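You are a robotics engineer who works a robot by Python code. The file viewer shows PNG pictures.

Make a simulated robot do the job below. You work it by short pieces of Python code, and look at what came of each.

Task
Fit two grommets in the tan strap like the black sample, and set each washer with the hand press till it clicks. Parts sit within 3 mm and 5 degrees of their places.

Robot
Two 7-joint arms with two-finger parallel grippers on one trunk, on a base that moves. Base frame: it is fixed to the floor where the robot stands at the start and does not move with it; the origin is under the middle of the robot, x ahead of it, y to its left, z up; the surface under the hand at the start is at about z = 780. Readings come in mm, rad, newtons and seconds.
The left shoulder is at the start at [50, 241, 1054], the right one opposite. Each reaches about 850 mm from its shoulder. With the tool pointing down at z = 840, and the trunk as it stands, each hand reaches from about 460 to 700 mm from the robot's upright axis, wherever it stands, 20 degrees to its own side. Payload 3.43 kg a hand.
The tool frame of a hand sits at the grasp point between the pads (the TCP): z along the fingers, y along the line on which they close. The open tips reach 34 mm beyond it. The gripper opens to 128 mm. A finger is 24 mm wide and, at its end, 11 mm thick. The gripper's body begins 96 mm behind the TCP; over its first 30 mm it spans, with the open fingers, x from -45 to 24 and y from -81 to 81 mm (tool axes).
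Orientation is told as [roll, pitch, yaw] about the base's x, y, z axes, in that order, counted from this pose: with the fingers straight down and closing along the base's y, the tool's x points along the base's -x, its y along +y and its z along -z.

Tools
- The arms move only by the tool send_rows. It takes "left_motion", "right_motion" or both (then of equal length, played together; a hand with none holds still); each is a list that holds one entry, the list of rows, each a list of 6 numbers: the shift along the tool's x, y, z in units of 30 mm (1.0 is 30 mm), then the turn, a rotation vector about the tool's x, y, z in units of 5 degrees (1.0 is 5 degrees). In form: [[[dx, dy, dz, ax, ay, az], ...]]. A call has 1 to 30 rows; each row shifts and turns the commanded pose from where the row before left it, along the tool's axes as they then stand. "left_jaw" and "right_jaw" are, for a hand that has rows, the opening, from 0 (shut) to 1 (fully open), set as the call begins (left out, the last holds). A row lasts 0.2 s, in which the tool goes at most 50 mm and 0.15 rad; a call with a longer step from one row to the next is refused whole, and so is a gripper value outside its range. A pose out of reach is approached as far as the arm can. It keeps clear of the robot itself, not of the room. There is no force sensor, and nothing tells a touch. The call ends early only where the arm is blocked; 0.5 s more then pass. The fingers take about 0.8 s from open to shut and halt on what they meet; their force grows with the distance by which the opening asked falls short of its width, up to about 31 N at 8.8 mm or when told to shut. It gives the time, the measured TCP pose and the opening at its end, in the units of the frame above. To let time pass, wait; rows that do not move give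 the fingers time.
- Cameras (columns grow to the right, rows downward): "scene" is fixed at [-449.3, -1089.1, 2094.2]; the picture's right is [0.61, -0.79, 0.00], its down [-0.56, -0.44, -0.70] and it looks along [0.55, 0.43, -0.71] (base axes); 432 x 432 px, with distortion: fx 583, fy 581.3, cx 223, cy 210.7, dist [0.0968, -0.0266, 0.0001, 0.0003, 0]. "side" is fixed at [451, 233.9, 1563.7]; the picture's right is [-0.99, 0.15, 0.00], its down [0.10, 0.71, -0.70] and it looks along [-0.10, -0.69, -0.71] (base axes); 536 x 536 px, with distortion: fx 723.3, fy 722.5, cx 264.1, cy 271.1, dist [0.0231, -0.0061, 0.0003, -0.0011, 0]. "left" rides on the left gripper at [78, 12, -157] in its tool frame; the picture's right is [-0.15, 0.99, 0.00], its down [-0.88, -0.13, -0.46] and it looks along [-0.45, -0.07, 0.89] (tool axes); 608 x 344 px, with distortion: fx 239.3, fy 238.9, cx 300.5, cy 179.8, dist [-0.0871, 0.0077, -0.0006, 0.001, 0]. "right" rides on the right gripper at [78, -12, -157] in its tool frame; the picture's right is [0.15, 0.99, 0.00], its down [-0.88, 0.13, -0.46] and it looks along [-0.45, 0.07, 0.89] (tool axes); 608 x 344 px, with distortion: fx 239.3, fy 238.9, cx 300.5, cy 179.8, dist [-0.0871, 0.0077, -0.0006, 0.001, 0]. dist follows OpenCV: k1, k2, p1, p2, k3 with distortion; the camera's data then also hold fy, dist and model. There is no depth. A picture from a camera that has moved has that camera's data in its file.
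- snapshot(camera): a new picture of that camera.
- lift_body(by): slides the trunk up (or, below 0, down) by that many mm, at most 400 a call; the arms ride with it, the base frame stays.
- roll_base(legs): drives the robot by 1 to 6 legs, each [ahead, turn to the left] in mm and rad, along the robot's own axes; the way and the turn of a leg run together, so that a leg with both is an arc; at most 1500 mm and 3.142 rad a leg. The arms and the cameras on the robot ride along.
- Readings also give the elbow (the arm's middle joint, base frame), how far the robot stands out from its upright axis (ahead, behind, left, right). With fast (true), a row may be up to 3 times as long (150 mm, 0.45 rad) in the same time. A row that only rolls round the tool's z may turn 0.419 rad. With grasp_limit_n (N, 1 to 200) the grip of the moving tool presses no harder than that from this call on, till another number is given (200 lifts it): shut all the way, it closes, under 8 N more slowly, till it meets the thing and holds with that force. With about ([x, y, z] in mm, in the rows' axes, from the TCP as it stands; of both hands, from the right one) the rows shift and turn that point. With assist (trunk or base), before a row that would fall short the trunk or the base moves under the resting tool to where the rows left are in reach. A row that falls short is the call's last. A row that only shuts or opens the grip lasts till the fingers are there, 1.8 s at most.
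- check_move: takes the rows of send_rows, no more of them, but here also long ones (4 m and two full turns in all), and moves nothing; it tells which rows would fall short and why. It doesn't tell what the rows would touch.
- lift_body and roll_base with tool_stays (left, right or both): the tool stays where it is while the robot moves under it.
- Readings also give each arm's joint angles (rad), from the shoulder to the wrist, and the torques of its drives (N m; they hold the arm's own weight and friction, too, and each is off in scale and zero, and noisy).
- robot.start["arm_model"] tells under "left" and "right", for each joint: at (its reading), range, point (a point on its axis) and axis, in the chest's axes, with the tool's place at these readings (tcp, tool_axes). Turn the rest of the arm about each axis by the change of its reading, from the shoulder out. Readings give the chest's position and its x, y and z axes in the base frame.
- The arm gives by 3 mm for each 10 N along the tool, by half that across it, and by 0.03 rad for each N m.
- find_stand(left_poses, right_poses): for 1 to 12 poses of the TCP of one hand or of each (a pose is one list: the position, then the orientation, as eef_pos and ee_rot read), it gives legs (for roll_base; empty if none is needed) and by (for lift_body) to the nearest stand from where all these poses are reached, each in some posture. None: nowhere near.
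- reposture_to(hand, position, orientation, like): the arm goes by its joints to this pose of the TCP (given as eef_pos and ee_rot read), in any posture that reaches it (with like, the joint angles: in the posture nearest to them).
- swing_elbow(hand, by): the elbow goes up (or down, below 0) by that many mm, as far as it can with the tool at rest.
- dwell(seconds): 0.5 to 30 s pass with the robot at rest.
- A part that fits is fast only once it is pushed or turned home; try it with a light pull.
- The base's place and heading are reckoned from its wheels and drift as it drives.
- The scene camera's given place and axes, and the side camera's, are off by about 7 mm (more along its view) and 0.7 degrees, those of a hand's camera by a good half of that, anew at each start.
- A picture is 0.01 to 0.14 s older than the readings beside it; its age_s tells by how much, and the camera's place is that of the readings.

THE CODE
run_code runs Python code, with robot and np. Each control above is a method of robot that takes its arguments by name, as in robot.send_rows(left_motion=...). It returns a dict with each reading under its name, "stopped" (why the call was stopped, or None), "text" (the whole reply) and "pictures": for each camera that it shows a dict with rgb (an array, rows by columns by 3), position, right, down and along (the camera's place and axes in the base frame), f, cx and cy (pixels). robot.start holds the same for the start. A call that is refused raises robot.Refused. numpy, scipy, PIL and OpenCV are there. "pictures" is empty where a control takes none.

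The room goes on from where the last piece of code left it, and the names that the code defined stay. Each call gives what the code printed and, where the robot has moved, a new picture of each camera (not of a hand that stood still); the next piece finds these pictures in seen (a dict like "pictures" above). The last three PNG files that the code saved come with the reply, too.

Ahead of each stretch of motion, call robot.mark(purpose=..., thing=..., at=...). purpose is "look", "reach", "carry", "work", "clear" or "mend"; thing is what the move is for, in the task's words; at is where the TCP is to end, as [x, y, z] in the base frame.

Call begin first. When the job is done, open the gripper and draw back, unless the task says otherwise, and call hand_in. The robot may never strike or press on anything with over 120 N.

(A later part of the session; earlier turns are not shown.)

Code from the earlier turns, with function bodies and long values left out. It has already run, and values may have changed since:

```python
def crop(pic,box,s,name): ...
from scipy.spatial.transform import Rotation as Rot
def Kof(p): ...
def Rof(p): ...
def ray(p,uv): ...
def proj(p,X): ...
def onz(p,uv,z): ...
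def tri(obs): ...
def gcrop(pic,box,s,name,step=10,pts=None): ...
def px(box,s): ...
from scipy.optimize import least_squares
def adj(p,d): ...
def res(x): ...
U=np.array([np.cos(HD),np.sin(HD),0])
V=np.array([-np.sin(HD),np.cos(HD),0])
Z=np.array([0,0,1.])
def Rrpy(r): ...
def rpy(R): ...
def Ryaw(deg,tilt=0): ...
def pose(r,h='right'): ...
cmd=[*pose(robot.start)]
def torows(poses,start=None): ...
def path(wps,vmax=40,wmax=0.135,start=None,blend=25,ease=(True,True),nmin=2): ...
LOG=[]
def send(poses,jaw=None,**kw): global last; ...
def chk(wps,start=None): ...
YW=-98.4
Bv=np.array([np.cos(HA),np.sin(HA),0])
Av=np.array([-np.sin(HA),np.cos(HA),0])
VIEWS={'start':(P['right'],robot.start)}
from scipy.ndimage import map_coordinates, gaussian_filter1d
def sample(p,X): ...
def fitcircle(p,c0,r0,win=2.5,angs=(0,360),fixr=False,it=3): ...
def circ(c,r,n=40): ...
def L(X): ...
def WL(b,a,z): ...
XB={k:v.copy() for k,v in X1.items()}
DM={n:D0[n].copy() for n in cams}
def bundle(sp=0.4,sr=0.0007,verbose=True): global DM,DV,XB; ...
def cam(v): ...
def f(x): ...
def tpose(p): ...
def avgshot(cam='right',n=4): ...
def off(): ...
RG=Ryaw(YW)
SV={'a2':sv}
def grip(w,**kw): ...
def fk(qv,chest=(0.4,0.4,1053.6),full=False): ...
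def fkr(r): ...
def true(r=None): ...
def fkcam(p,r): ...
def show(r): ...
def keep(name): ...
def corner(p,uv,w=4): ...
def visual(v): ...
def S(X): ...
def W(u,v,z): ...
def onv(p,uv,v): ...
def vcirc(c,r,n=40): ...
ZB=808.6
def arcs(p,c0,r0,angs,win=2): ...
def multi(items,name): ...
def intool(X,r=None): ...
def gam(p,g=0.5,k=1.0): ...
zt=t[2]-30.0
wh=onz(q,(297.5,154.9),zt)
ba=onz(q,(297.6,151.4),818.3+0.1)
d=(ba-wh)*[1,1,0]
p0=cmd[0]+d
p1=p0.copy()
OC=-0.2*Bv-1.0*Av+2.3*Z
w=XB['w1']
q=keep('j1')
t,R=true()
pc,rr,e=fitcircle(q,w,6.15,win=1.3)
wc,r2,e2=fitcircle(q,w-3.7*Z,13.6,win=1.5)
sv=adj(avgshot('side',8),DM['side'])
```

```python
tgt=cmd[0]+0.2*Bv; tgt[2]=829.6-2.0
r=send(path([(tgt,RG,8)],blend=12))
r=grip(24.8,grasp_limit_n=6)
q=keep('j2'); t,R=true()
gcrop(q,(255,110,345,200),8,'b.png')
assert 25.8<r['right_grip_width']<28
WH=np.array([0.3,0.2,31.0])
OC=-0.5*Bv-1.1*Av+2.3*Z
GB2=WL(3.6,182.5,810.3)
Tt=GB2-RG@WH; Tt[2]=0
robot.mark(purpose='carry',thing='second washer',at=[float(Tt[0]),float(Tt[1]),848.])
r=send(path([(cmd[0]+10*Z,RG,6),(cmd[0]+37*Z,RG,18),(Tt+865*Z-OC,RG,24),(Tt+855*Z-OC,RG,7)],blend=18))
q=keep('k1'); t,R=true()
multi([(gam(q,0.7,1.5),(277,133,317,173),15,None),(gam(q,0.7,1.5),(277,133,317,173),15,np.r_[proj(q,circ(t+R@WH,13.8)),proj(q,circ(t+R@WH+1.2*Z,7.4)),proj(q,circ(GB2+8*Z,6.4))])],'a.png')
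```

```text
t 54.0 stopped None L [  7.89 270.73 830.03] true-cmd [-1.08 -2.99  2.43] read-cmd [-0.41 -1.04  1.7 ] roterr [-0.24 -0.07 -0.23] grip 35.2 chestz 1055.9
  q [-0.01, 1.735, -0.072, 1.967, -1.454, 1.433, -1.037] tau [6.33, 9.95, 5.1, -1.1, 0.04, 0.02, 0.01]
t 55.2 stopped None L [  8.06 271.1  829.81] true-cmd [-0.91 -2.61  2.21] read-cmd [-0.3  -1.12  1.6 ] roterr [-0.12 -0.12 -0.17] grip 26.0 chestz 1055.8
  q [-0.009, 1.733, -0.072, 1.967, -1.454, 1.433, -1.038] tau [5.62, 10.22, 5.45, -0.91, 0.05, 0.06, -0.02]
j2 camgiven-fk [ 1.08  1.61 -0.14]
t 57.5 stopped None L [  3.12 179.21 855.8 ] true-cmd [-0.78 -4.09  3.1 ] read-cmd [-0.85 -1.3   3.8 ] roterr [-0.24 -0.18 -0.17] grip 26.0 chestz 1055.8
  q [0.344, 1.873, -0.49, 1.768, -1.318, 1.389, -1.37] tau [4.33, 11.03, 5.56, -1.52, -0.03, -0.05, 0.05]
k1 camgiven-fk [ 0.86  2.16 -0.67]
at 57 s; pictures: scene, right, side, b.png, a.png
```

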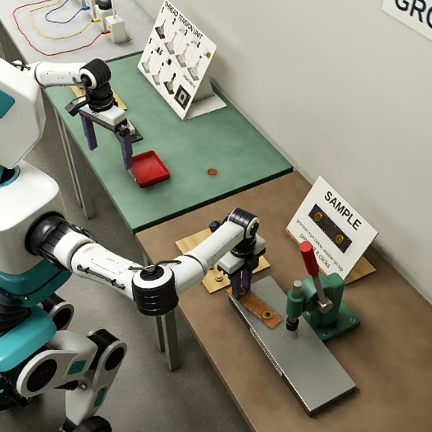

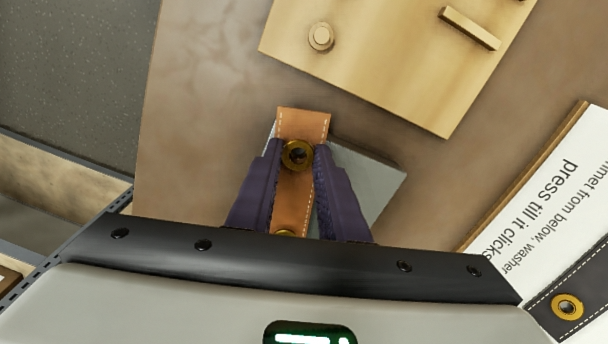

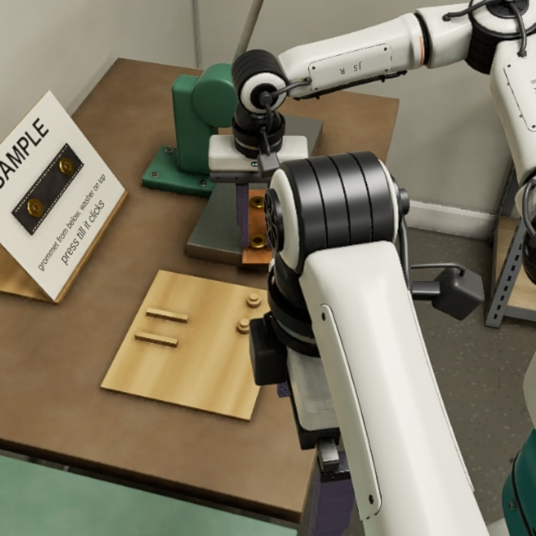

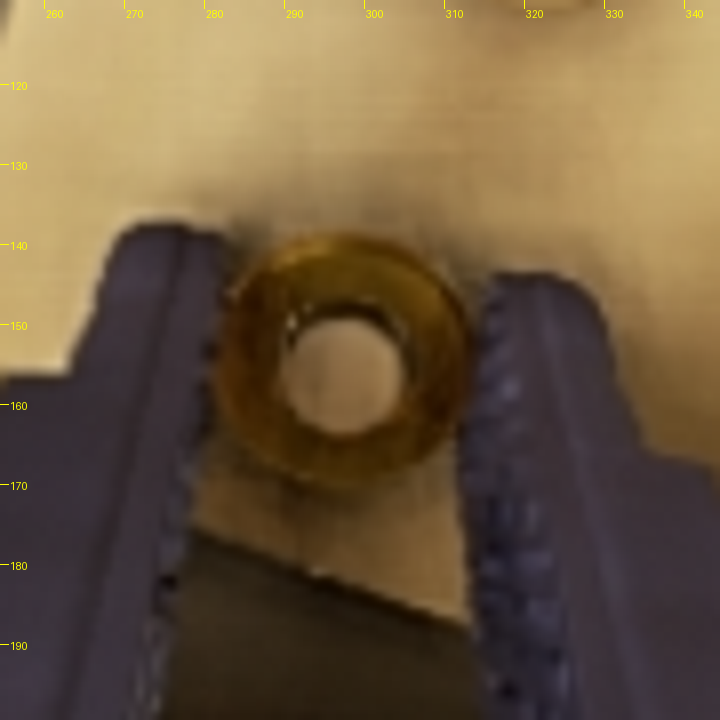

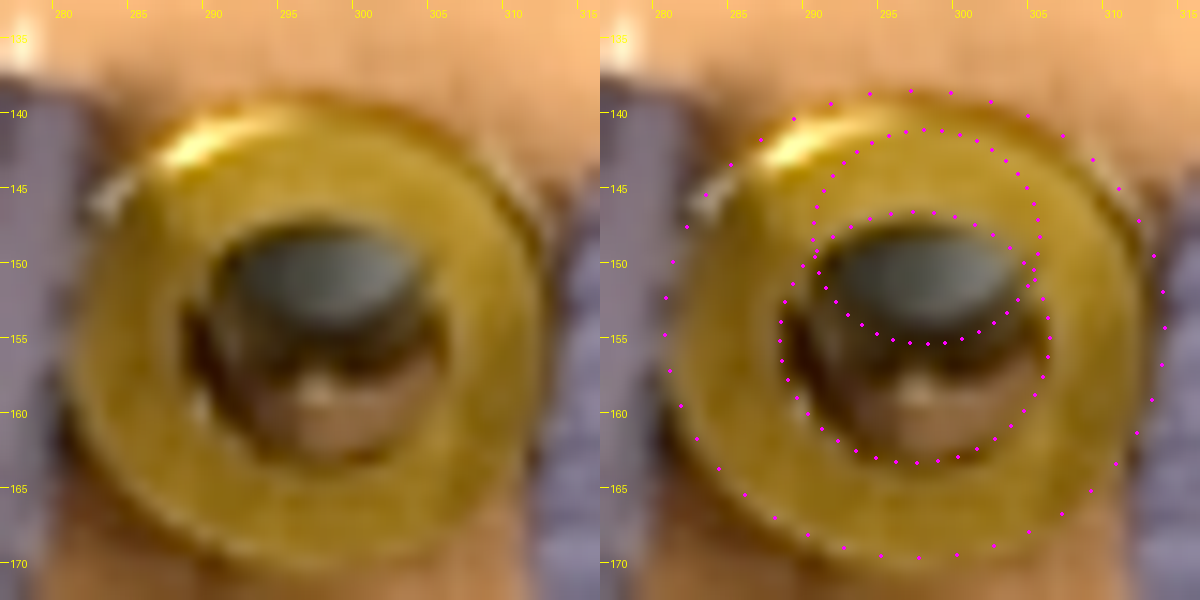

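```python
for r_,c_ in LOG[-22:]: print(r_['clock'],r_['chest position'],r_['chest axes'],r_['robot x, y, heading'],r_['left_eef_pos'])
def locate(v,marks):
    q=cam(v); X=np.array([m[0] for m in marks]); uv=np.array([m[1] for m in marks])
    def f(x):
        qq=dict(q); qq['position']=q['position']+x[0]*Bv+x[1]*Av+x[2]*Z; R_=Rof(q)@Rot.from_rotvec([0,0,x[3]]).as_matrix().T; qq['right'],qq['down'],qq['along']=R_
        return np.r_[(np.atleast_2d(proj(qq,X))-uv).ravel()/0.3,x[:3]/2.0,x[3]/0.003]
    s=least_squares(f,np.zeros(4),loss='soft_l1'); print(v,'shift',s.x[:3],np.degrees(s.x[3]),'res',s.fun[:-4]*0.3); return s.x
for v in('c1','k1'):
    q=cam(v); marks=[(XB[k],corner(q,proj(q,XB[k])+([0,2] if v=='k1' else [0,0]),4)) for k in'AD']
    pc,rr,e=fitcircle(q,XB['w1']-(2*Av if v=='k1' else 0),6.15,win=1.3); marks.append((XB['w1'],proj(q,pc))); x=locate(v,marks); print(L(true(VIEWS[v][1])[0])+x[:3])
```

```text
21.9 [0.3, 1.1, 1053.9] [[1.0, 0.0, 0.0], [0.0, 1.0, 0.0], [0.0, 0.0, 1.0]] [-0.5, 2.4, -0.001] [367.5, -60.9, 1062.4]
25.3 [0.3, 1.1, 1054.0] [[1.0, 0.0, 0.0], [0.0, 1.0, 0.0], [0.0, 0.0, 1.0]] [-0.5, 2.4, -0.001] [367.5, -60.8, 1062.4]
26.3 [0.2, 1.3, 1054.0] [[1.0, 0.0, 0.0001], [0.0, 1.0, -0.0002], [-0.0001, 0.0002, 1.0]] [-0.5, 2.4, -0.001] [367.4, -60.7, 1062.4]
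27.1 [0.3, 1.1, 1053.9] [[1.0, 0.0, 0.0], [0.0, 1.0, 0.0], [0.0, 0.0, 1.0]] [-0.5, 2.4, -0.001] [367.5, -60.8, 1062.4]
30.8 [0.3, 1.1, 1053.6] [[1.0, 0.0, 0.0], [0.0, 1.0, 0.0], [0.0, 0.0, 1.0]] [-0.5, 2.4, -0.001] [367.4, -60.9, 1062.4]
31.9 [0.2, 1.2, 1053.6] [[1.0, 0.0, 0.0002], [0.0, 1.0, -0.0001], [-0.0002, 0.0001, 1.0]] [-0.5, 2.4, -0.001] [367.3, -60.8, 1062.5]
32.9 [0.1, 1.2, 1053.6] [[1.0, 0.0, 0.0002], [0.0, 1.0, -0.0001], [-0.0002, 0.0001, 1.0]] [-0.5, 2.4, -0.001] [367.3, -60.8, 1062.4]
34.2 [0.3, 1.1, 1053.6] [[1.0, 0.0, 0.0], [0.0, 1.0, 0.0], [0.0, 0.0, 1.0]] [-0.5, 2.4, -0.001] [367.4, -60.9, 1062.4]
37.5 [0.3, 1.1, 1054.3] [[1.0, 0.0, 0.0], [0.0, 1.0, 0.0], [0.0, 0.0, 1.0]] [-0.5, 2.4, -0.001] [367.5, -60.9, 1062.4]
39.0 [0.3, 1.1, 1054.3] [[1.0, 0.0, 0.0], [0.0, 1.0, 0.0001], [0.0, -0.0001, 1.0]] [-0.5, 2.4, -0.001] [367.5, -60.9, 1062.4]
39.6 [0.3, 1.1, 1054.3] [[1.0, 0.0, 0.0], [0.0, 1.0, 0.0], [0.0, 0.0, 1.0]] [-0.5, 2.4, -0.001] [367.5, -60.9, 1062.4]
42.2 [0.2, 1.1, 1054.3] [[1.0, 0.0, 0.0001], [0.0, 1.0, 0.0001], [-0.0001, -0.0001, 1.0]] [-0.5, 2.4, -0.001] [367.4, -60.9, 1062.4]
43.4 [0.3, 1.1, 1054.3] [[1.0, 0.0, 0.0], [0.0, 1.0, 0.0], [0.0, 0.0, 1.0]] [-0.5, 2.4, -0.001] [367.5, -60.8, 1062.4]
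44.5 [0.3, 1.1, 1054.3] [[1.0, 0.0, 0.0], [0.0, 1.0, 0.0], [0.0, 0.0, 1.0]] [-0.5, 2.4, -0.001] [367.5, -60.9, 1062.4]
47.8 [0.3, 1.1, 1054.1] [[1.0, 0.0, 0.0], [0.0, 1.0, 0.0], [0.0, 0.0, 1.0]] [-0.5, 2.4, -0.001] [367.5, -60.8, 1062.4]
48.9 [0.3, 1.1, 1054.1] [[1.0, 0.0, 0.0], [0.0, 1.0, 0.0], [0.0, 0.0, 1.0]] [-0.5, 2.4, -0.001] [367.4, -60.9, 1062.4]
49.4 [0.3, 1.1, 1054.1] [[1.0, 0.0, 0.0], [0.0, 1.0, 0.0], [0.0, 0.0, 1.0]] [-0.5, 2.4, -0.001] [367.5, -60.9, 1062.4]
50.2 [0.3, 1.3, 1054.1] [[1.0, 0.0, 0.0001], [0.0, 1.0, -0.0002], [-0.0001, 0.0002, 1.0]] [-0.5, 2.4, -0.001] [367.4, -60.7, 1062.4]
52.9 [0.1, 0.9, 1054.2] [[1.0, 0.0, 0.0002], [0.0, 1.0, -0.0002], [-0.0002, 0.0002, 1.0]] [-0.5, 2.4, -0.001] [367.1, -60.8, 1062.5]
54.0 [0.1, -0.9, 1055.9] [[1.0, 0.0, 0.0], [0.0, 1.0, -0.0001], [0.0, 0.0001, 1.0]] [-0.5, 2.4, -0.001] [367.5, -60.8, 1062.4]
55.2 [0.1, -1.0, 1055.8] [[1.0, 0.0, 0.0], [0.0, 1.0, 0.0], [0.0, 0.0, 1.0]] [-0.5, 2.4, -0.001] [367.5, -60.9, 1062.4]
57.5 [0.1, -1.0, 1055.8] [[1.0, 0.0, 0.0], [0.0, 1.0, 0.0001], [0.0, -0.0001, 1.0]] [-0.5, 2.4, -0.001] [367.5, -60.8, 1062.4]
c1 shift [-0.1   0.08  0.13] -0.04550231232261142 res [-0.03 -0.03 -0.13 -0.08  0.14  0.09]
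[  2.92 184.22 853.05]
k1 shift [-0.21  2.43  0.28] -0.0016154425153127128 res [-0.03 -0.01 -0.07  0.02  0.08 -0.03]
[  2.91 181.64 856.08]
at 57 s; pictures: none, as the robot has not moved
```

```python
def fkr(r): return fk(r['right_joint angles'],np.array([0.3,0.9,1053.9]))
d=0.5*Bv+1.4*Av
p0=cmd[0]+d; p1=p0.copy(); p1[2]=849.3-2.2
r=send(path([(p0-0.5*Z,RG,1.2),(p1,RG,2.0)],blend=10))
q=keep('k2'); t,R=true()
multi([(gam(cam('i2'),0.7,1.5),(277,133,317,173),15,None),(gam(q,0.7,1.5),(277,133,317,173),15,None)],'a.png')
```

```text
t 58.8 stopped None L [  3.57 184.34 846.8 ] true-cmd [-0.83 -0.36 -0.3 ] read-cmd [0.97 0.07 1.3 ] roterr [-0.16 -0.06 -0.23] grip 26.0 chestz 1055.8
  q [0.333, 1.861, -0.49, 1.775, -1.33, 1.379, -1.356] tau [4.33, 11.29, 5.73, -1.79, 0.0, 0.11, 0.03]
k2 camgiven-fk [ 0.99 -0.16  1.52]
at 59 s; pictures: scene, right, side, a.png
```

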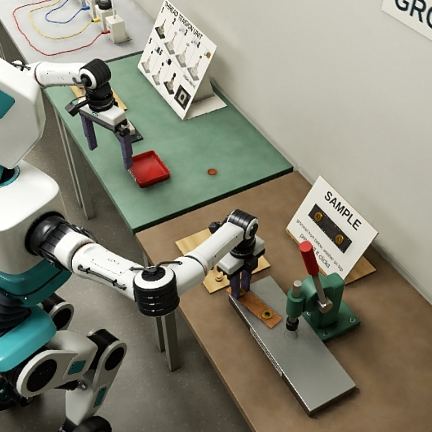

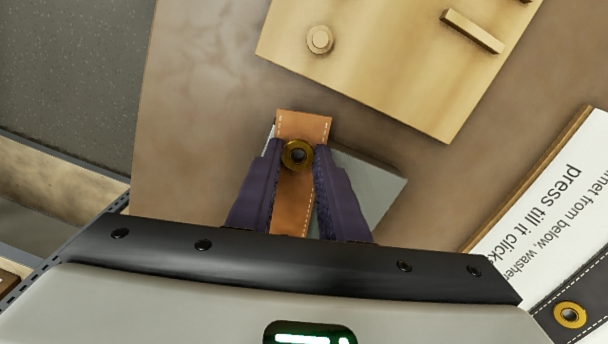

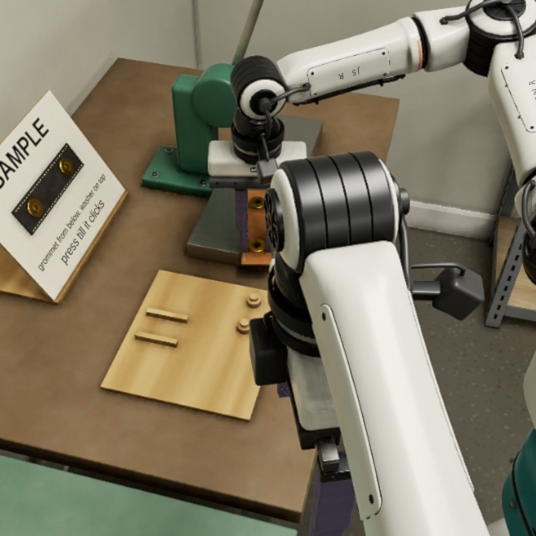

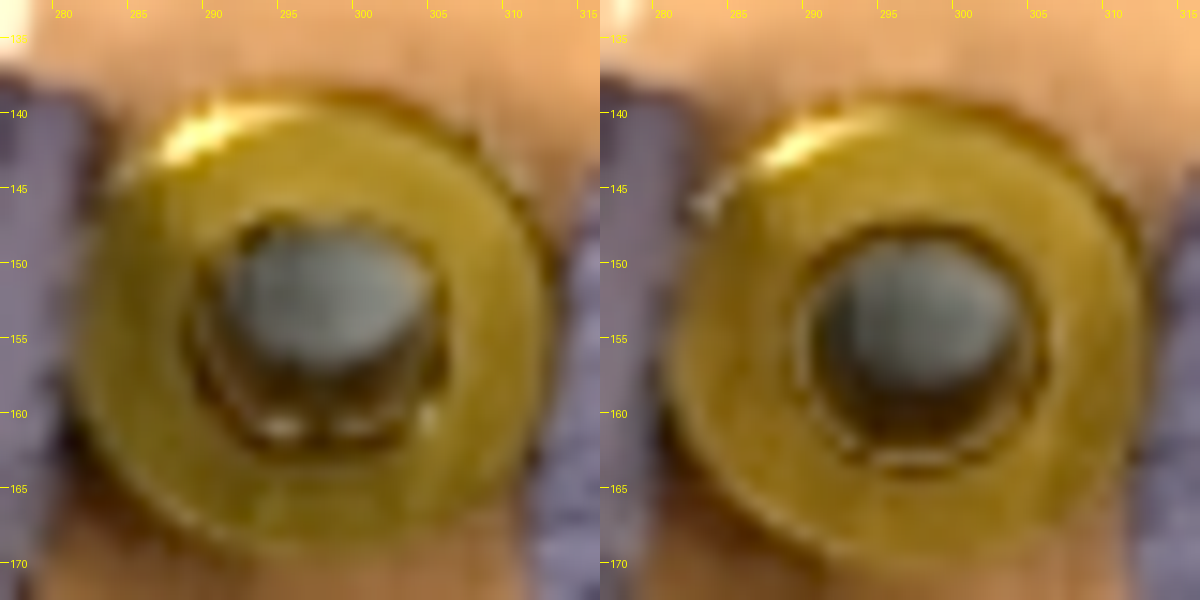

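```python
robot.mark(purpose='reach',thing='tan strap',at=[float(x) for x in WL(3.5,183.5,843.8)])
r=grip(54)
q=keep('k3')
def boardmarks(v):
    q=cam(v); marks=[(XB[k],corner(q,proj(q,XB[k]),4)) for k in'AD']
    pc,rr,e=fitcircle(q,XB['w1'],6.15,win=1.3); marks.append((XB['w1'],proj(q,pc))); return marks
x=locate('k3',boardmarks('k3')); print('visual TCP',L(true()[0])+x[:3],'cmd',L(cmd[0]))
wc,r2,e2=fitcircle(q,WL(3.5,183,817.3),13.7,win=1.5); print('washer B',L(wc)+x[:3]*[1,1,0],r2,e2,intool(wc))
gcrop(gam(q,0.8,1.2),(245,95,355,245),7,'a.png',pts=proj(q,circ(wc,r2)))
```

```text
t 59.8 stopped None L [  3.92 184.31 846.38] true-cmd [-0.48 -0.39 -0.72] read-cmd [0.97 0.07 1.3 ] roterr [-0.07 -0.09 -0.31] grip 54.5 chestz 1055.8
  q [0.333, 1.859, -0.49, 1.773, -1.33, 1.379, -1.356] tau [5.06, 11.22, 5.58, -1.71, 0.06, 0.0, 0.01]
k3 camgiven-fk [0.59 0.11 1.82]
k3 shift [0.18 0.18 2.78] 0.07389337794520412 res [ 0.09  0.06  0.13  0.11 -0.19 -0.14]
visual TCP [  4.1  184.48 849.15] cmd [  4.4 184.7 847.1]
washer B [  4.44 185.11 817.3 ] 13.656137135672179 0.24496466097939962 [ 0.66  0.29 29.08]
at 60 s; pictures: scene, right, side, a.png
```

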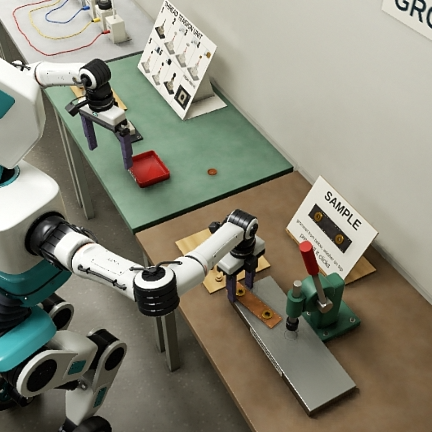

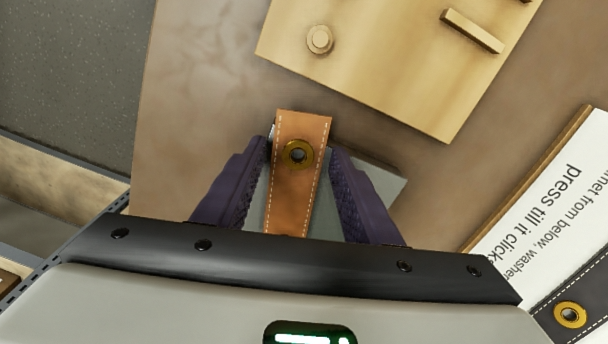

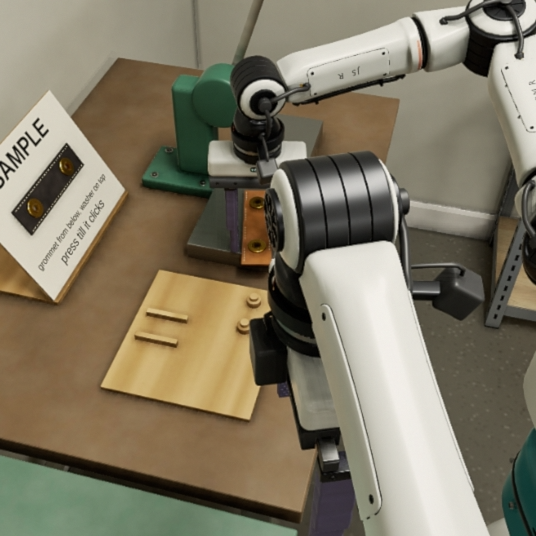

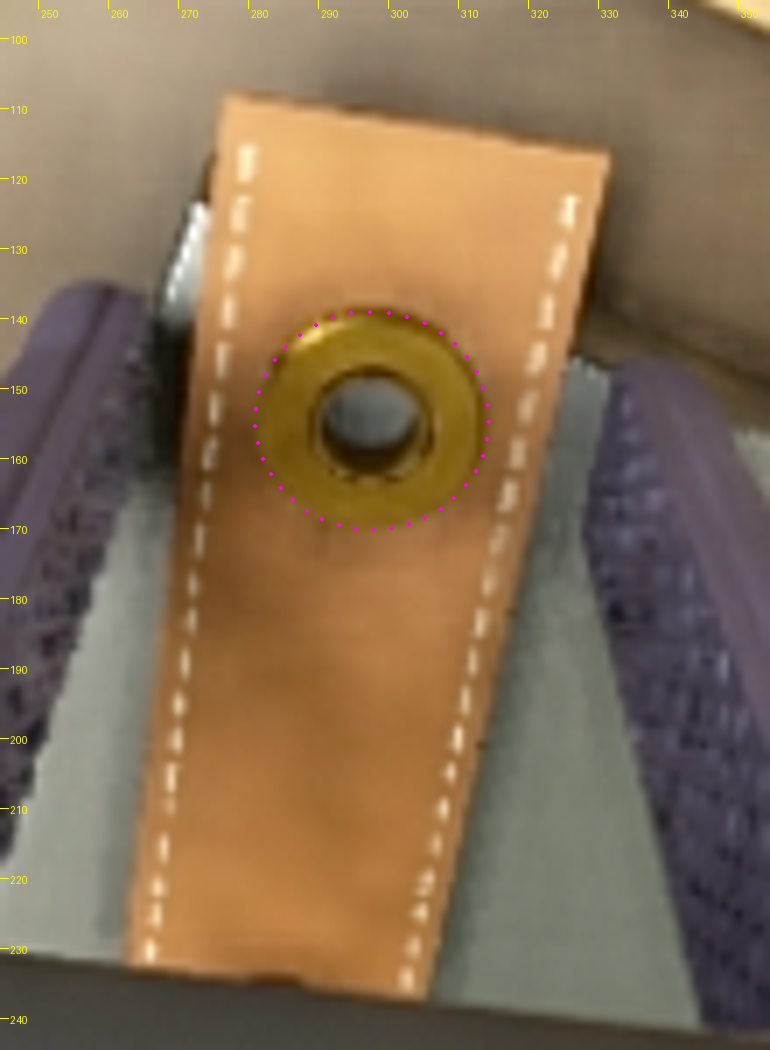

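```python
def fkr(r): return fk(r['right_joint angles'],np.array([0.3,0.9,r['chest position'][2]]))
robot.mark(purpose='reach',thing='tan strap',at=[float(x) for x in WL(3.6,165,843.9)])
tgt=cmd[0]-19*Av-0.4*Bv; tgt[2]=843.9-2.05
r=send(path([(tgt,RG,8)],blend=10))
r=grip(41,grasp_limit_n=8)
q=keep('l1')
x=locate('l1',boardmarks('l1')); print('visual TCP',L(true()[0])+x[:3],'cmd',L(cmd[0]))
def shifted(q,x):
    qq=dict(q); qq['position']=q['position']+x[0]*Bv+x[1]*Av+x[2]*Z; R_=Rof(q)@Rot.from_rotvec([0,0,x[3]]).as_matrix().T; qq['right'],qq['down'],qq['along']=R_; return qq
q=shifted(q,x); tv=true()[0]+x[0]*Bv+x[1]*Av+x[2]*Z
wb,r2,e2=fitcircle(q,WL(4,183.5,817.3),13.7,win=1.5); print('washer B',L(wb),r2,e2)
wa,r2,e2=fitcircle(q,WL(3.3,82.5,817.3),13.7,win=2,angs=(0,180),fixr=True); print('washer A',L(wa),r2,e2)
gcrop(gam(q,0.8,1.2),(245,75,355,245),7,'a.png',pts=np.r_[proj(q,circ(wb,13.7)),proj(q,circ(wa,13.7))])
```

```text
t 60.9 stopped None L [  3.61 164.97 844.66] true-cmd [-0.39 -0.73  2.81] read-cmd [-0.89 -0.57  2.55] roterr [-0.06 -0.17 -0.19] grip 54.5 chestz 1055.8
  q [0.346, 1.866, -0.534, 1.721, -1.318, 1.361, -1.424] tau [4.29, 11.48, 5.77, -1.6, -0.02, 0.1, 0.02]
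t 62.3 stopped None L [  3.61 164.97 844.66] true-cmd [-0.39 -0.73  2.81] read-cmd [ 0.5  -0.37  1.35] roterr [-0.06 -0.17 -0.19] grip 43.9 chestz 1055.8
  q [0.346, 1.866, -0.534, 1.721, -1.318, 1.361, -1.424] tau [4.73, 11.6, 5.37, -1.75, 0.0, 0.04, 0.0]
l1 camgiven-fk [ 0.52 -0.08 -0.97]
l1 shift [-0.54  0.29  0.46] -0.024046976341385102 res [-0.05 -0.03 -0.18 -0.    0.21  0.03]
visual TCP [  3.08 165.27 845.12] cmd [  4.   165.7  841.85]
washer B [  4.28 184.   817.3 ] 13.888604822517387 0.10274489414091385
washer A [  2.6   83.17 817.3 ] 13.7 0.1757422562348907
at 62 s; pictures: scene, right, side, a.png
```

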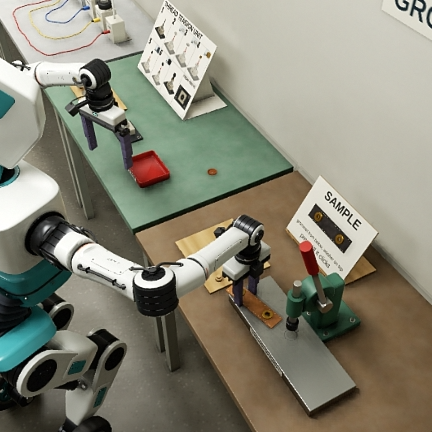

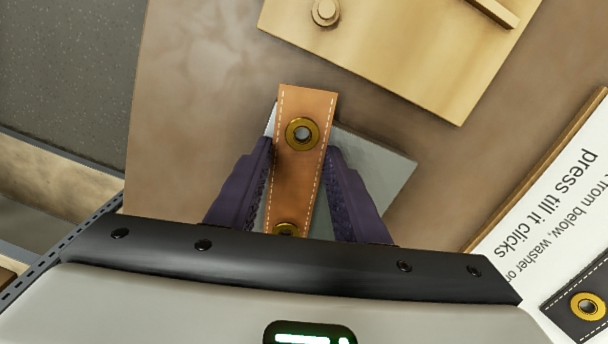

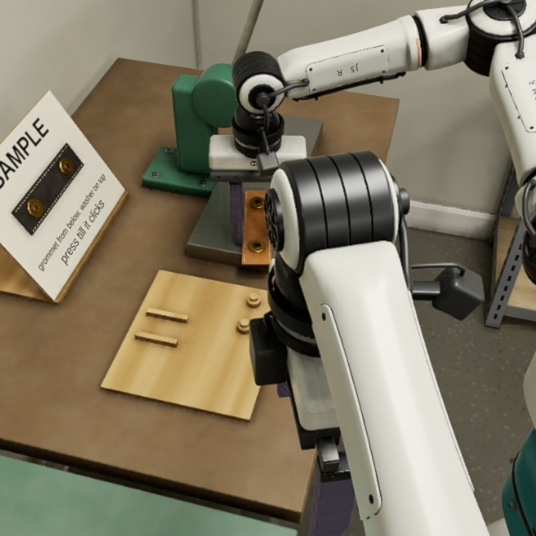

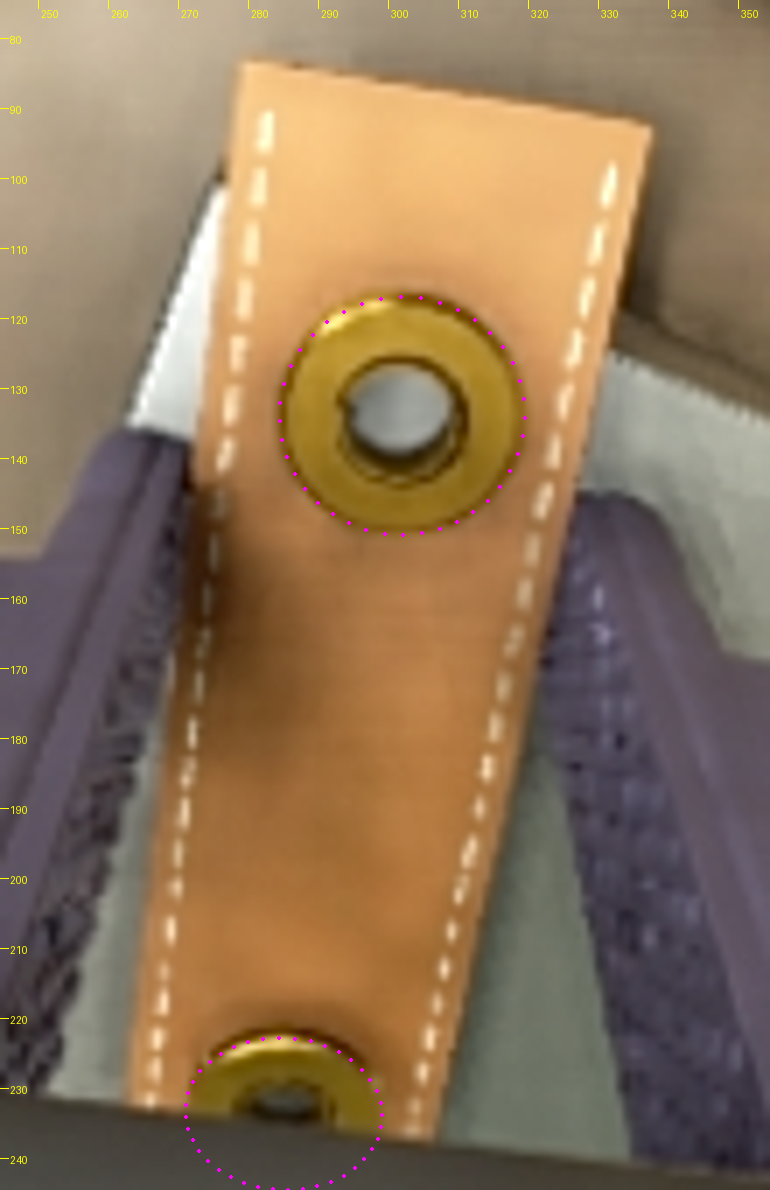

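```python
tgt=cmd[0]-80.2*Av+0.6*Bv
robot.mark(purpose='carry',thing='tan strap',at=[float(x) for x in tgt+OC])
r=send(path([(tgt,RG,10)],blend=30))
q=keep('m1')
def blob(p,uv,w=4):
    # centre of a screw head: centroid of pixels that are not green
    x0,y0=int(round(uv[0])),int(round(uv[1])); I=p['rgb'][y0-w:y0+w+1,x0-w:x0+w+1].astype(float); m=np.clip(1-(I[...,1]-I[...,0])/np.maximum(I[...,1],1)/0.3,0,1)
    yy,xx=np.mgrid[-w:w+1,-w:w+1]; return np.array([x0+(m*xx).sum()/m.sum(),y0+(m*yy).sum()/m.sum()])
def pressmarks(v):
    q=cam(v); o={}
    for k in('sc_fn','sc_bn'): o[k]=blob(q,blob(q,proj(q,XB[k]),8),8)
    for k in('A','E'): o[k]=corner(q,proj(q,XB[k]),4)
    return o
q3=cam('e3'); m3=pressmarks('e3'); REF={k:onz(q3,uv,XB[k][2]) for k,uv in m3.items()}; print({k:L(v) for k,v in REF.items()})
def fitring(q,c0):
    th=np.radians(np.arange(-20,200,5)); rr=np.linspace(13,19,61); d=np.cos(th)[:,None]*Bv+np.sin(th)[:,None]*Av
    I=sample(q,c0+d[:,None,:]*rr[None,:,None]).mean(2); pts=c0+d*rr[gaussian_filter1d(I,2,axis=1).argmin(1)][:,None]
    s=least_squares(lambda x:np.linalg.norm(pts[:,:2]-x[:2],axis=1)-x[2],[c0[0],c0[1],16],loss='cauchy',f_scale=0.3); return np.array([*s.x[:2],c0[2]]),s.x[2]
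RING,rr=fitring(q3,WL(3.2,3,ZB)); print('ring',L(RING),rr)
mm=pressmarks('m1'); x=locate('m1',[(REF[k],mm[k]) for k in mm]); q=shifted(q,x); print('visual TCP',L(true()[0])+x[:3])
wb,r2,e2=fitcircle(q,WL(4,103.5,817.3),13.7,win=1.5); print('washer B',L(wb),r2,e2)
wa,r2,e2=fitcircle(q,WL(3.3,3,817.3),13.7,win=2,angs=(0,180),fixr=True); print('washer A',L(wa),r2,e2)
gcrop(gam(q,0.8,1.2),(245,75,355,245),7,'a.png',pts=np.r_[proj(q,circ(wb,13.7)),proj(q,circ(RING+8.7*Z,13.7))])
sv=adj(avgshot('side',8),DM['side']); SV['m1']=sv; gcrop(gam(sv,0.8,1.3),(230,140,285,225),12,'c.png',pts=proj(sv,circ(RING+8.7*Z,13.7)))
```

```text
t 64.8 stopped None L [  3.3   84.85 843.68] true-cmd [-1.3  -0.65  1.83] read-cmd [-0.62 -0.2   3.35] roterr [ 0.06 -0.01 -0.18] grip 44.0 chestz 1055.8
  q [0.349, 1.834, -0.578, 1.445, -1.293, 1.393, -1.691] tau [4.11, 13.04, 5.38, -1.99, -0.03, 0.05, 0.04]
m1 camgiven-fk [ 0.25 -0.37  0.23]
{'sc_fn': array([ 94.83,  17.3 , 802.88]), 'sc_bn': array([178.21, -10.63, 802.81]), 'A': array([148.96, 205.23, 787.3 ]), 'E': array([108.58, 170.91, 808.55])}
ring [  3.39   2.89 808.6 ] 15.880652983074384
m1 shift [0.61 0.34 0.04] 0.04389702917855713 res [ 0.95  0.35 -0.66 -0.33  0.48 -0.06 -0.44  0.02]
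visual TCP [  3.9   85.19 843.72]
washer B [  4.62 105.37 817.3 ] 13.774587731219226 0.09740500906125837
washer A [  2.75   5.7  817.3 ] 13.7 0.09375618891561831
at 65 s; pictures: scene, right, side, a.png, c.png
```

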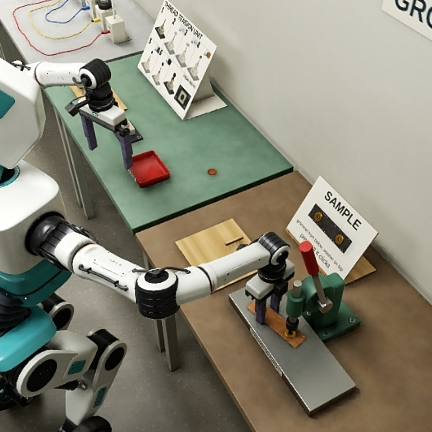

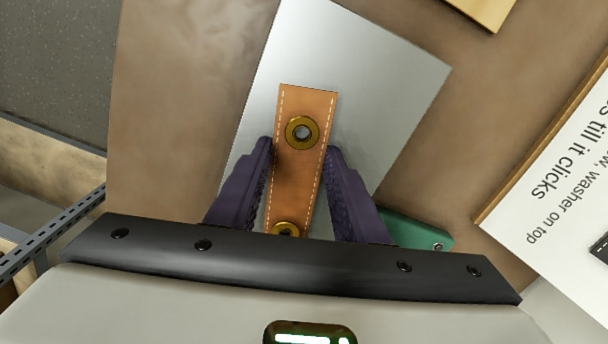

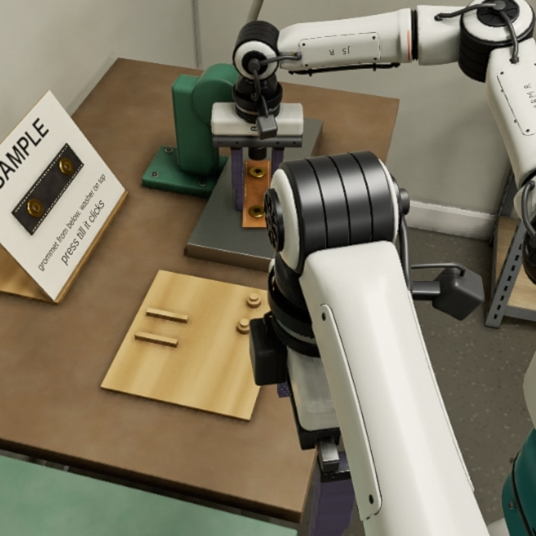

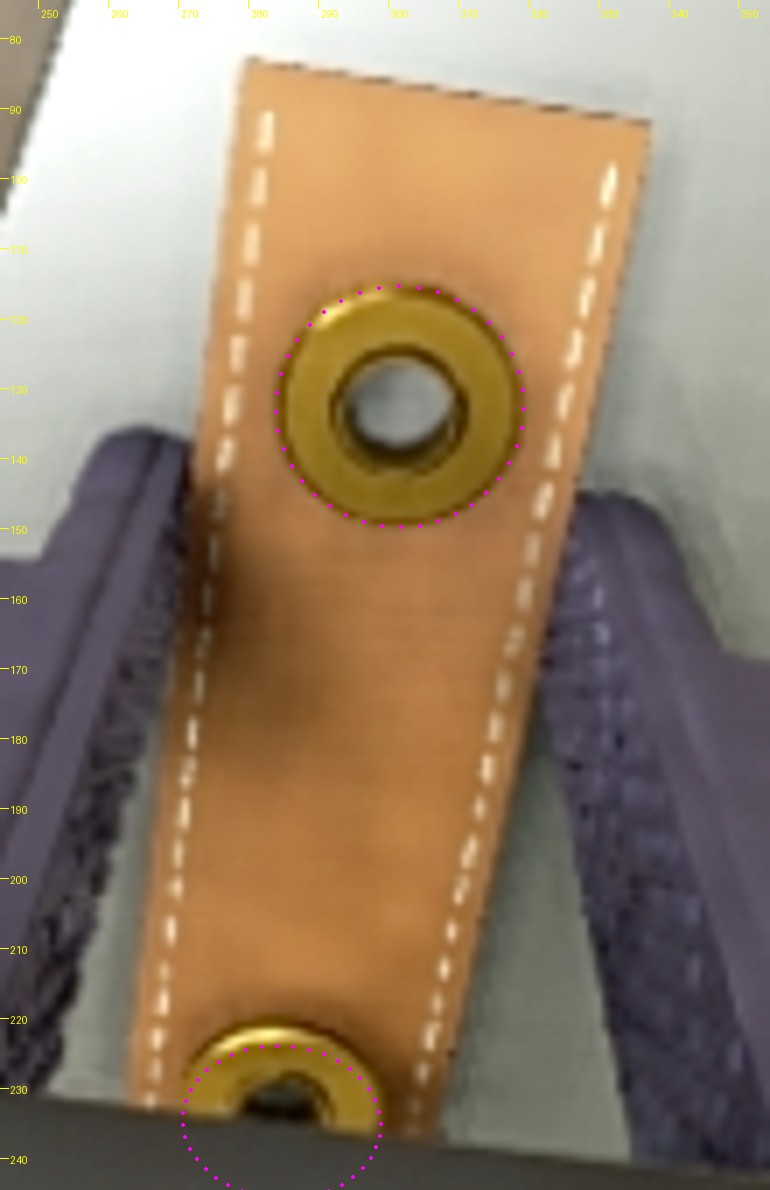

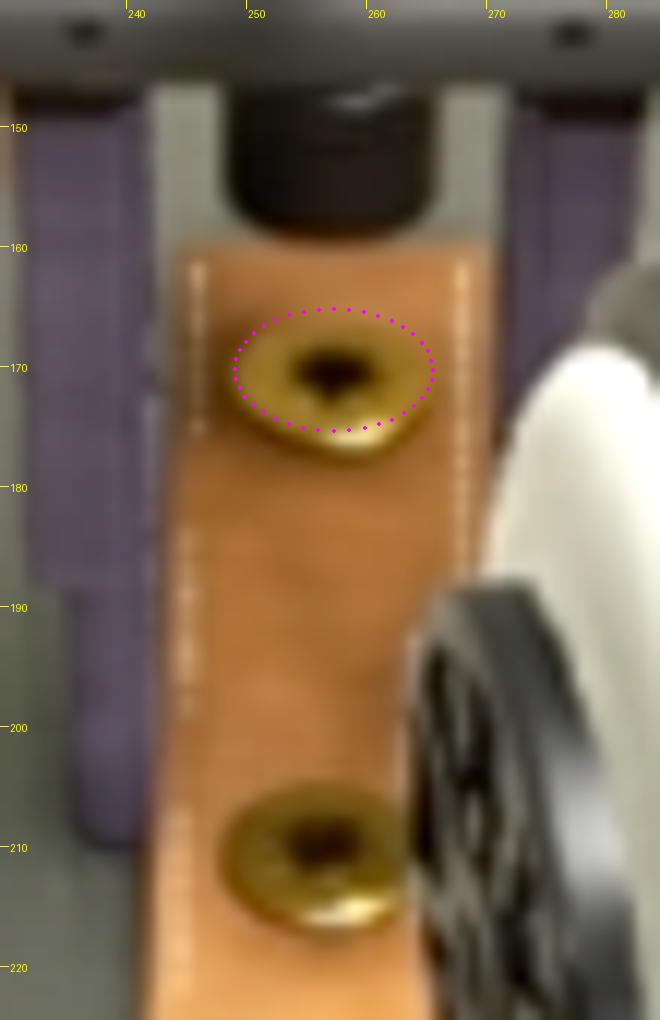

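```python
r=send(path([(cmd[0]-2.4*Av+0.5*Bv,RG,1.5)],blend=8))
robot.mark(purpose='clear',thing='tan strap',at=[float(x) for x in cmd[0]+OC+25*Z])
r=grip(56)
q=keep('m2')
mm=pressmarks('m2'); x=locate('m2',[(REF[k],mm[k]) for k in ('A','E','sc_fn')]); q=shifted(q,x); print('visual TCP',L(true()[0])+x[:3])
wb,r2,e2=fitcircle(q,WL(4,103.5,817.3),13.7,win=1.5); print('washer B',L(wb),r2,e2)
wa,r2,e2=fitcircle(q,WL(3.3,3,817.3),13.7,win=2,angs=(0,180),fixr=True); print('washer A',L(wa),r2,e2)
sv=adj(avgshot('side',10),DM['side']); SV['m2']=sv; gcrop(gam(sv,0.8,1.3),(230,140,285,225),12,'c.png',pts=proj(sv,circ(RING+8.7*Z,13.7)))
PIV=np.array([55.4,-39,951.2]); RH=225
def lever(th,r=None,dv=0,piv=None):
    piv=PIV if piv is None else piv; r=r or RH
    t=np.radians(th); l=-np.sin(t)*U+np.cos(t)*Z
    return W(*piv)+r*l+dv*V, np.stack([-l,np.cross(V,l),-V],1)
print(chk([(cmd[0]+30*Z,RG),(W(-25,120,1000),Ryaw(-106,-45)),lever(19,dv=75),lever(19)]+[lever(a) for a in(35,50,65,80,95,105)]))
```

```text
t 65.6 stopped None L [  3.21  83.   843.95] true-cmd [-1.89 -0.1   2.1 ] read-cmd [-0.49  0.67  1.85] roterr [ 0.04  0.02 -0.11] grip 44.0 chestz 1055.8
  q [0.347, 1.833, -0.576, 1.438, -1.293, 1.395, -1.698] tau [4.28, 13.07, 5.86, -2.08, 0.0, 0.09, 0.0]
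t 66.4 stopped None L [  3.21  83.   843.95] true-cmd [-1.89 -0.1   2.1 ] read-cmd [-0.39  0.69  1.75] roterr [ 0.04  0.02 -0.11] grip 55.5 chestz 1055.8
  q [0.347, 1.833, -0.576, 1.438, -1.293, 1.395, -1.698] tau [4.42, 13.33, 5.72, -1.82, 0.05, 0.02, -0.01]
m2 camgiven-fk [ 0.75 -0.54  0.09]
m2 shift [ 0.76 -0.1  -0.11] 0.04232707103901614 res [ 0.15 -0.08 -0.16  0.12  0.05 -0.06]
visual TCP [  3.97  82.91 843.84]
washer B [  4.61 103.02 817.3 ] 13.778427896504828 0.10594389728068077
washer A [  2.85   3.24 817.3 ] 13.7 0.09847174863295383
every row is in reach
at 66 s; pictures: scene, right, side, c.png
```

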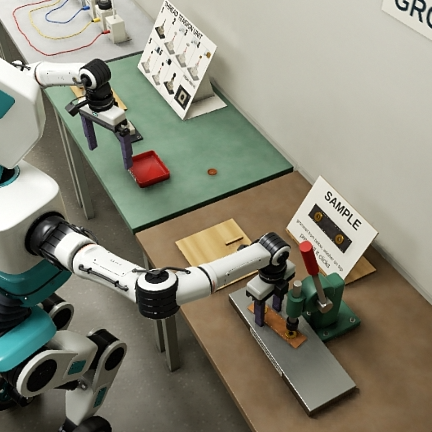

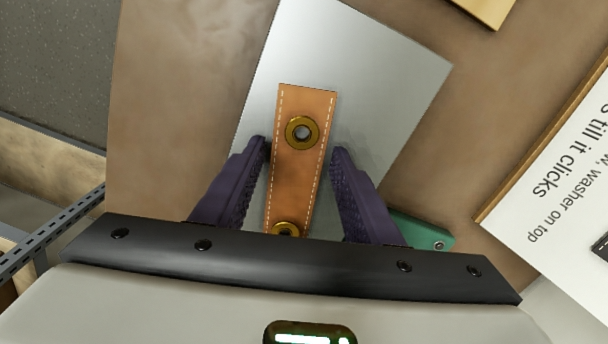

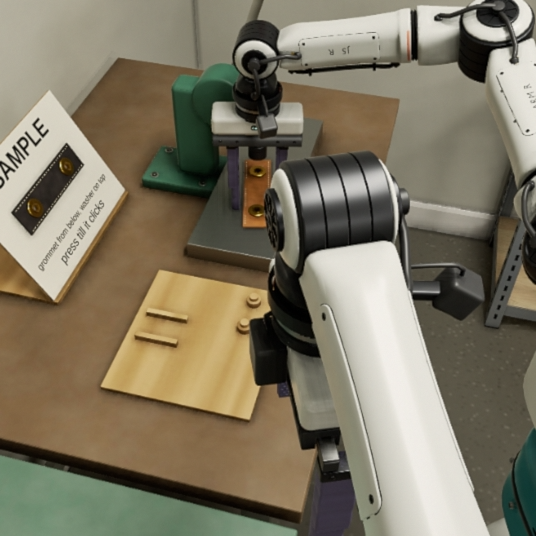

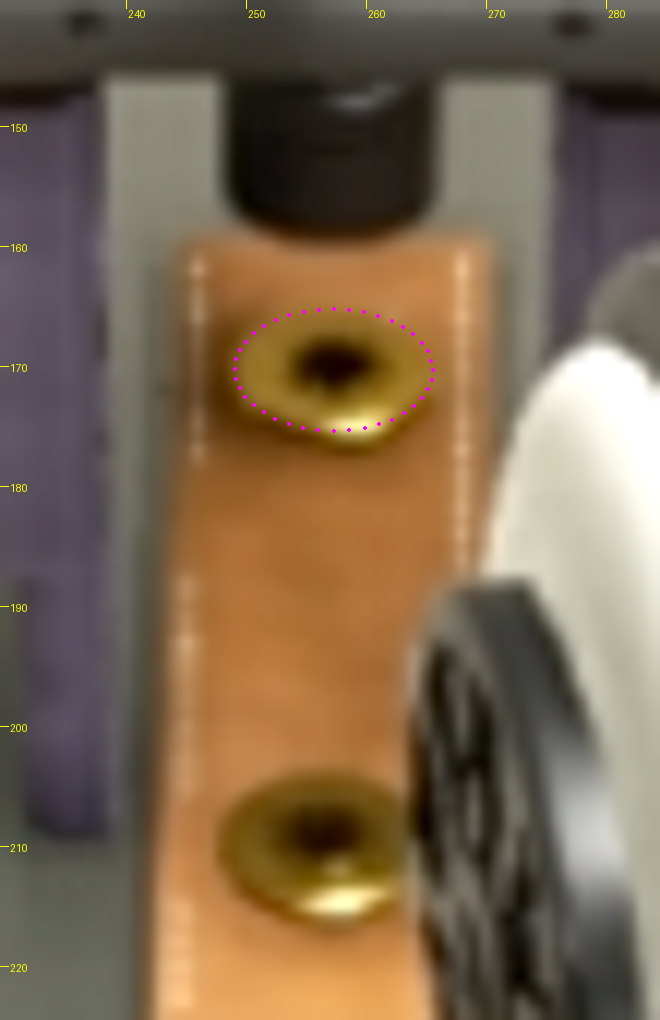

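```python
OC=-0.5*Bv-0.6*Av+2.2*Z
RT=Ryaw(YW,-30)
pl,Rl=lever(19)
robot.mark(purpose='reach',thing='hand press lever',at=[float(x) for x in pl])
r=send(path([(cmd[0]+14*Z+6*Av,RG,12),(WL(4.3,135,880)-OC,RT,25)],blend=15))
q=keep('n1'); crop(q,(0,0,608,344),2,'a.png'); gcrop(gam(q,0.8,1.2),(255,100,345,240),8,'b.png')
print(last['right_elbow'])
```

```text
t 68.1 stopped None L [  3.05 133.41 880.29] true-cmd [-1.75 -2.19  2.49] read-cmd [-0.68 -1.96  2.1 ] roterr [-0.26  0.02 -0.26] grip 55.5 chestz 1055.8
  q [0.042, 1.969, -0.25, 1.936, -1.738, 1.489, -1.066] tau [5.94, 11.46, 4.93, -2.44, -0.41, 0.32, -0.08]
n1 camgiven-fk [0.81 0.16 0.12]
[61.5, -530.0, 1169.3]
at 68 s; pictures: scene, right, side, a.png, b.png
```

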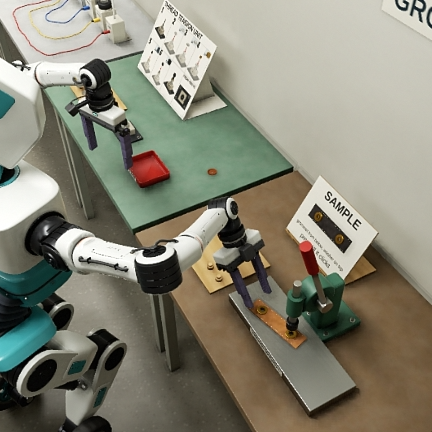

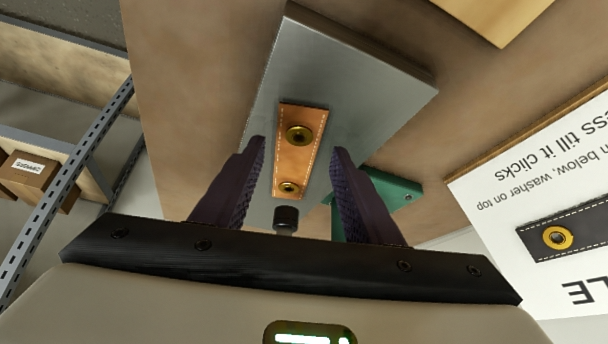

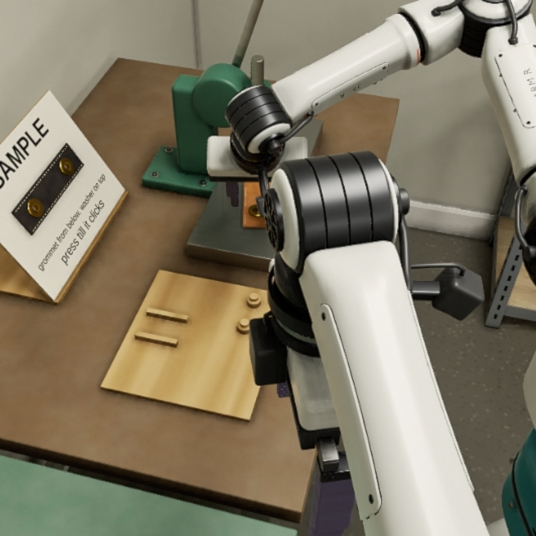

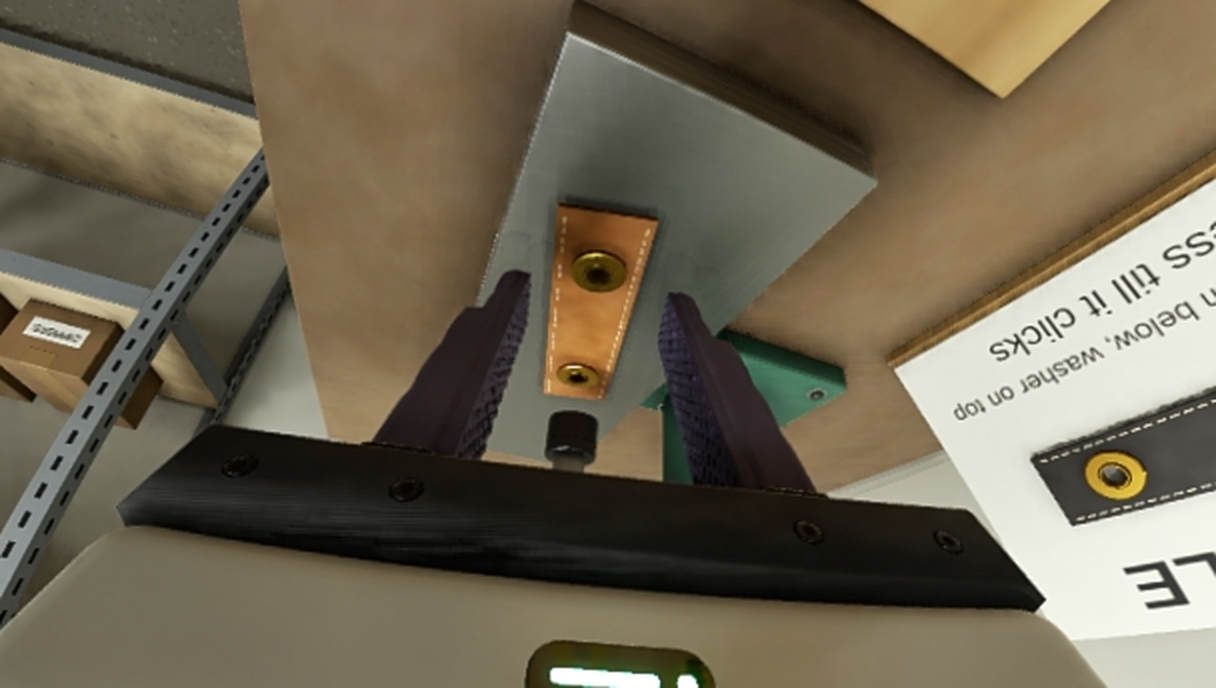

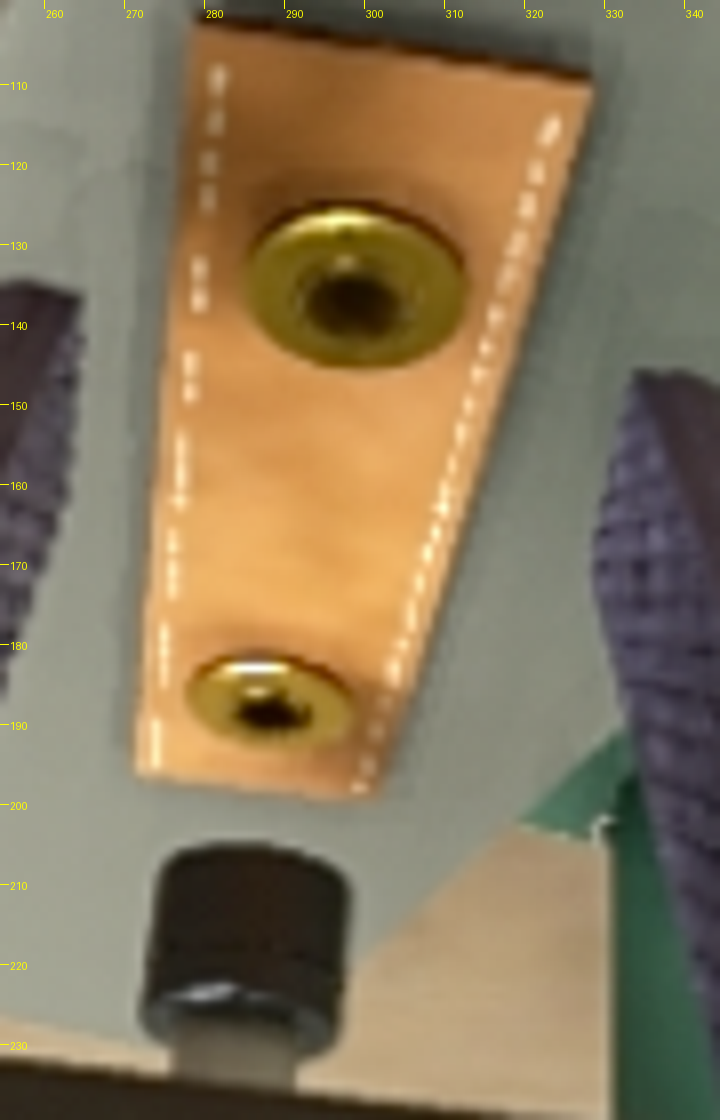

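```python
pp,Rp=lever(19,dv=85)
r=send(path([(pp-OC,Rp,32)],blend=22),jaw=60)
print(last['right_elbow'],S(last['right_elbow']))
q=keep('o1'); crop(q,(0,0,608,344),2,'a.png')
```

```text
t 70.7 stopped None L [  -3.36   53.52 1165.48] true-cmd [-2.14 -0.49  3.74] read-cmd [-0.83 -0.44  2.36] roterr [-0.01 -0.23 -0.16] grip 59.9 chestz 1054.4
  q [-0.255, 2.491, -0.157, 1.717, -2.044, 1.901, -0.74] tau [7.56, 9.05, 2.59, -4.49, -1.02, 0.51, 0.01]
[132.7, -429.8, 1283.7] [-278.28  196.57 1283.7 ]
o1 camgiven-fk [ 0.28  0.53 -0.5 ]
at 71 s; pictures: scene, right, side, a.png
```

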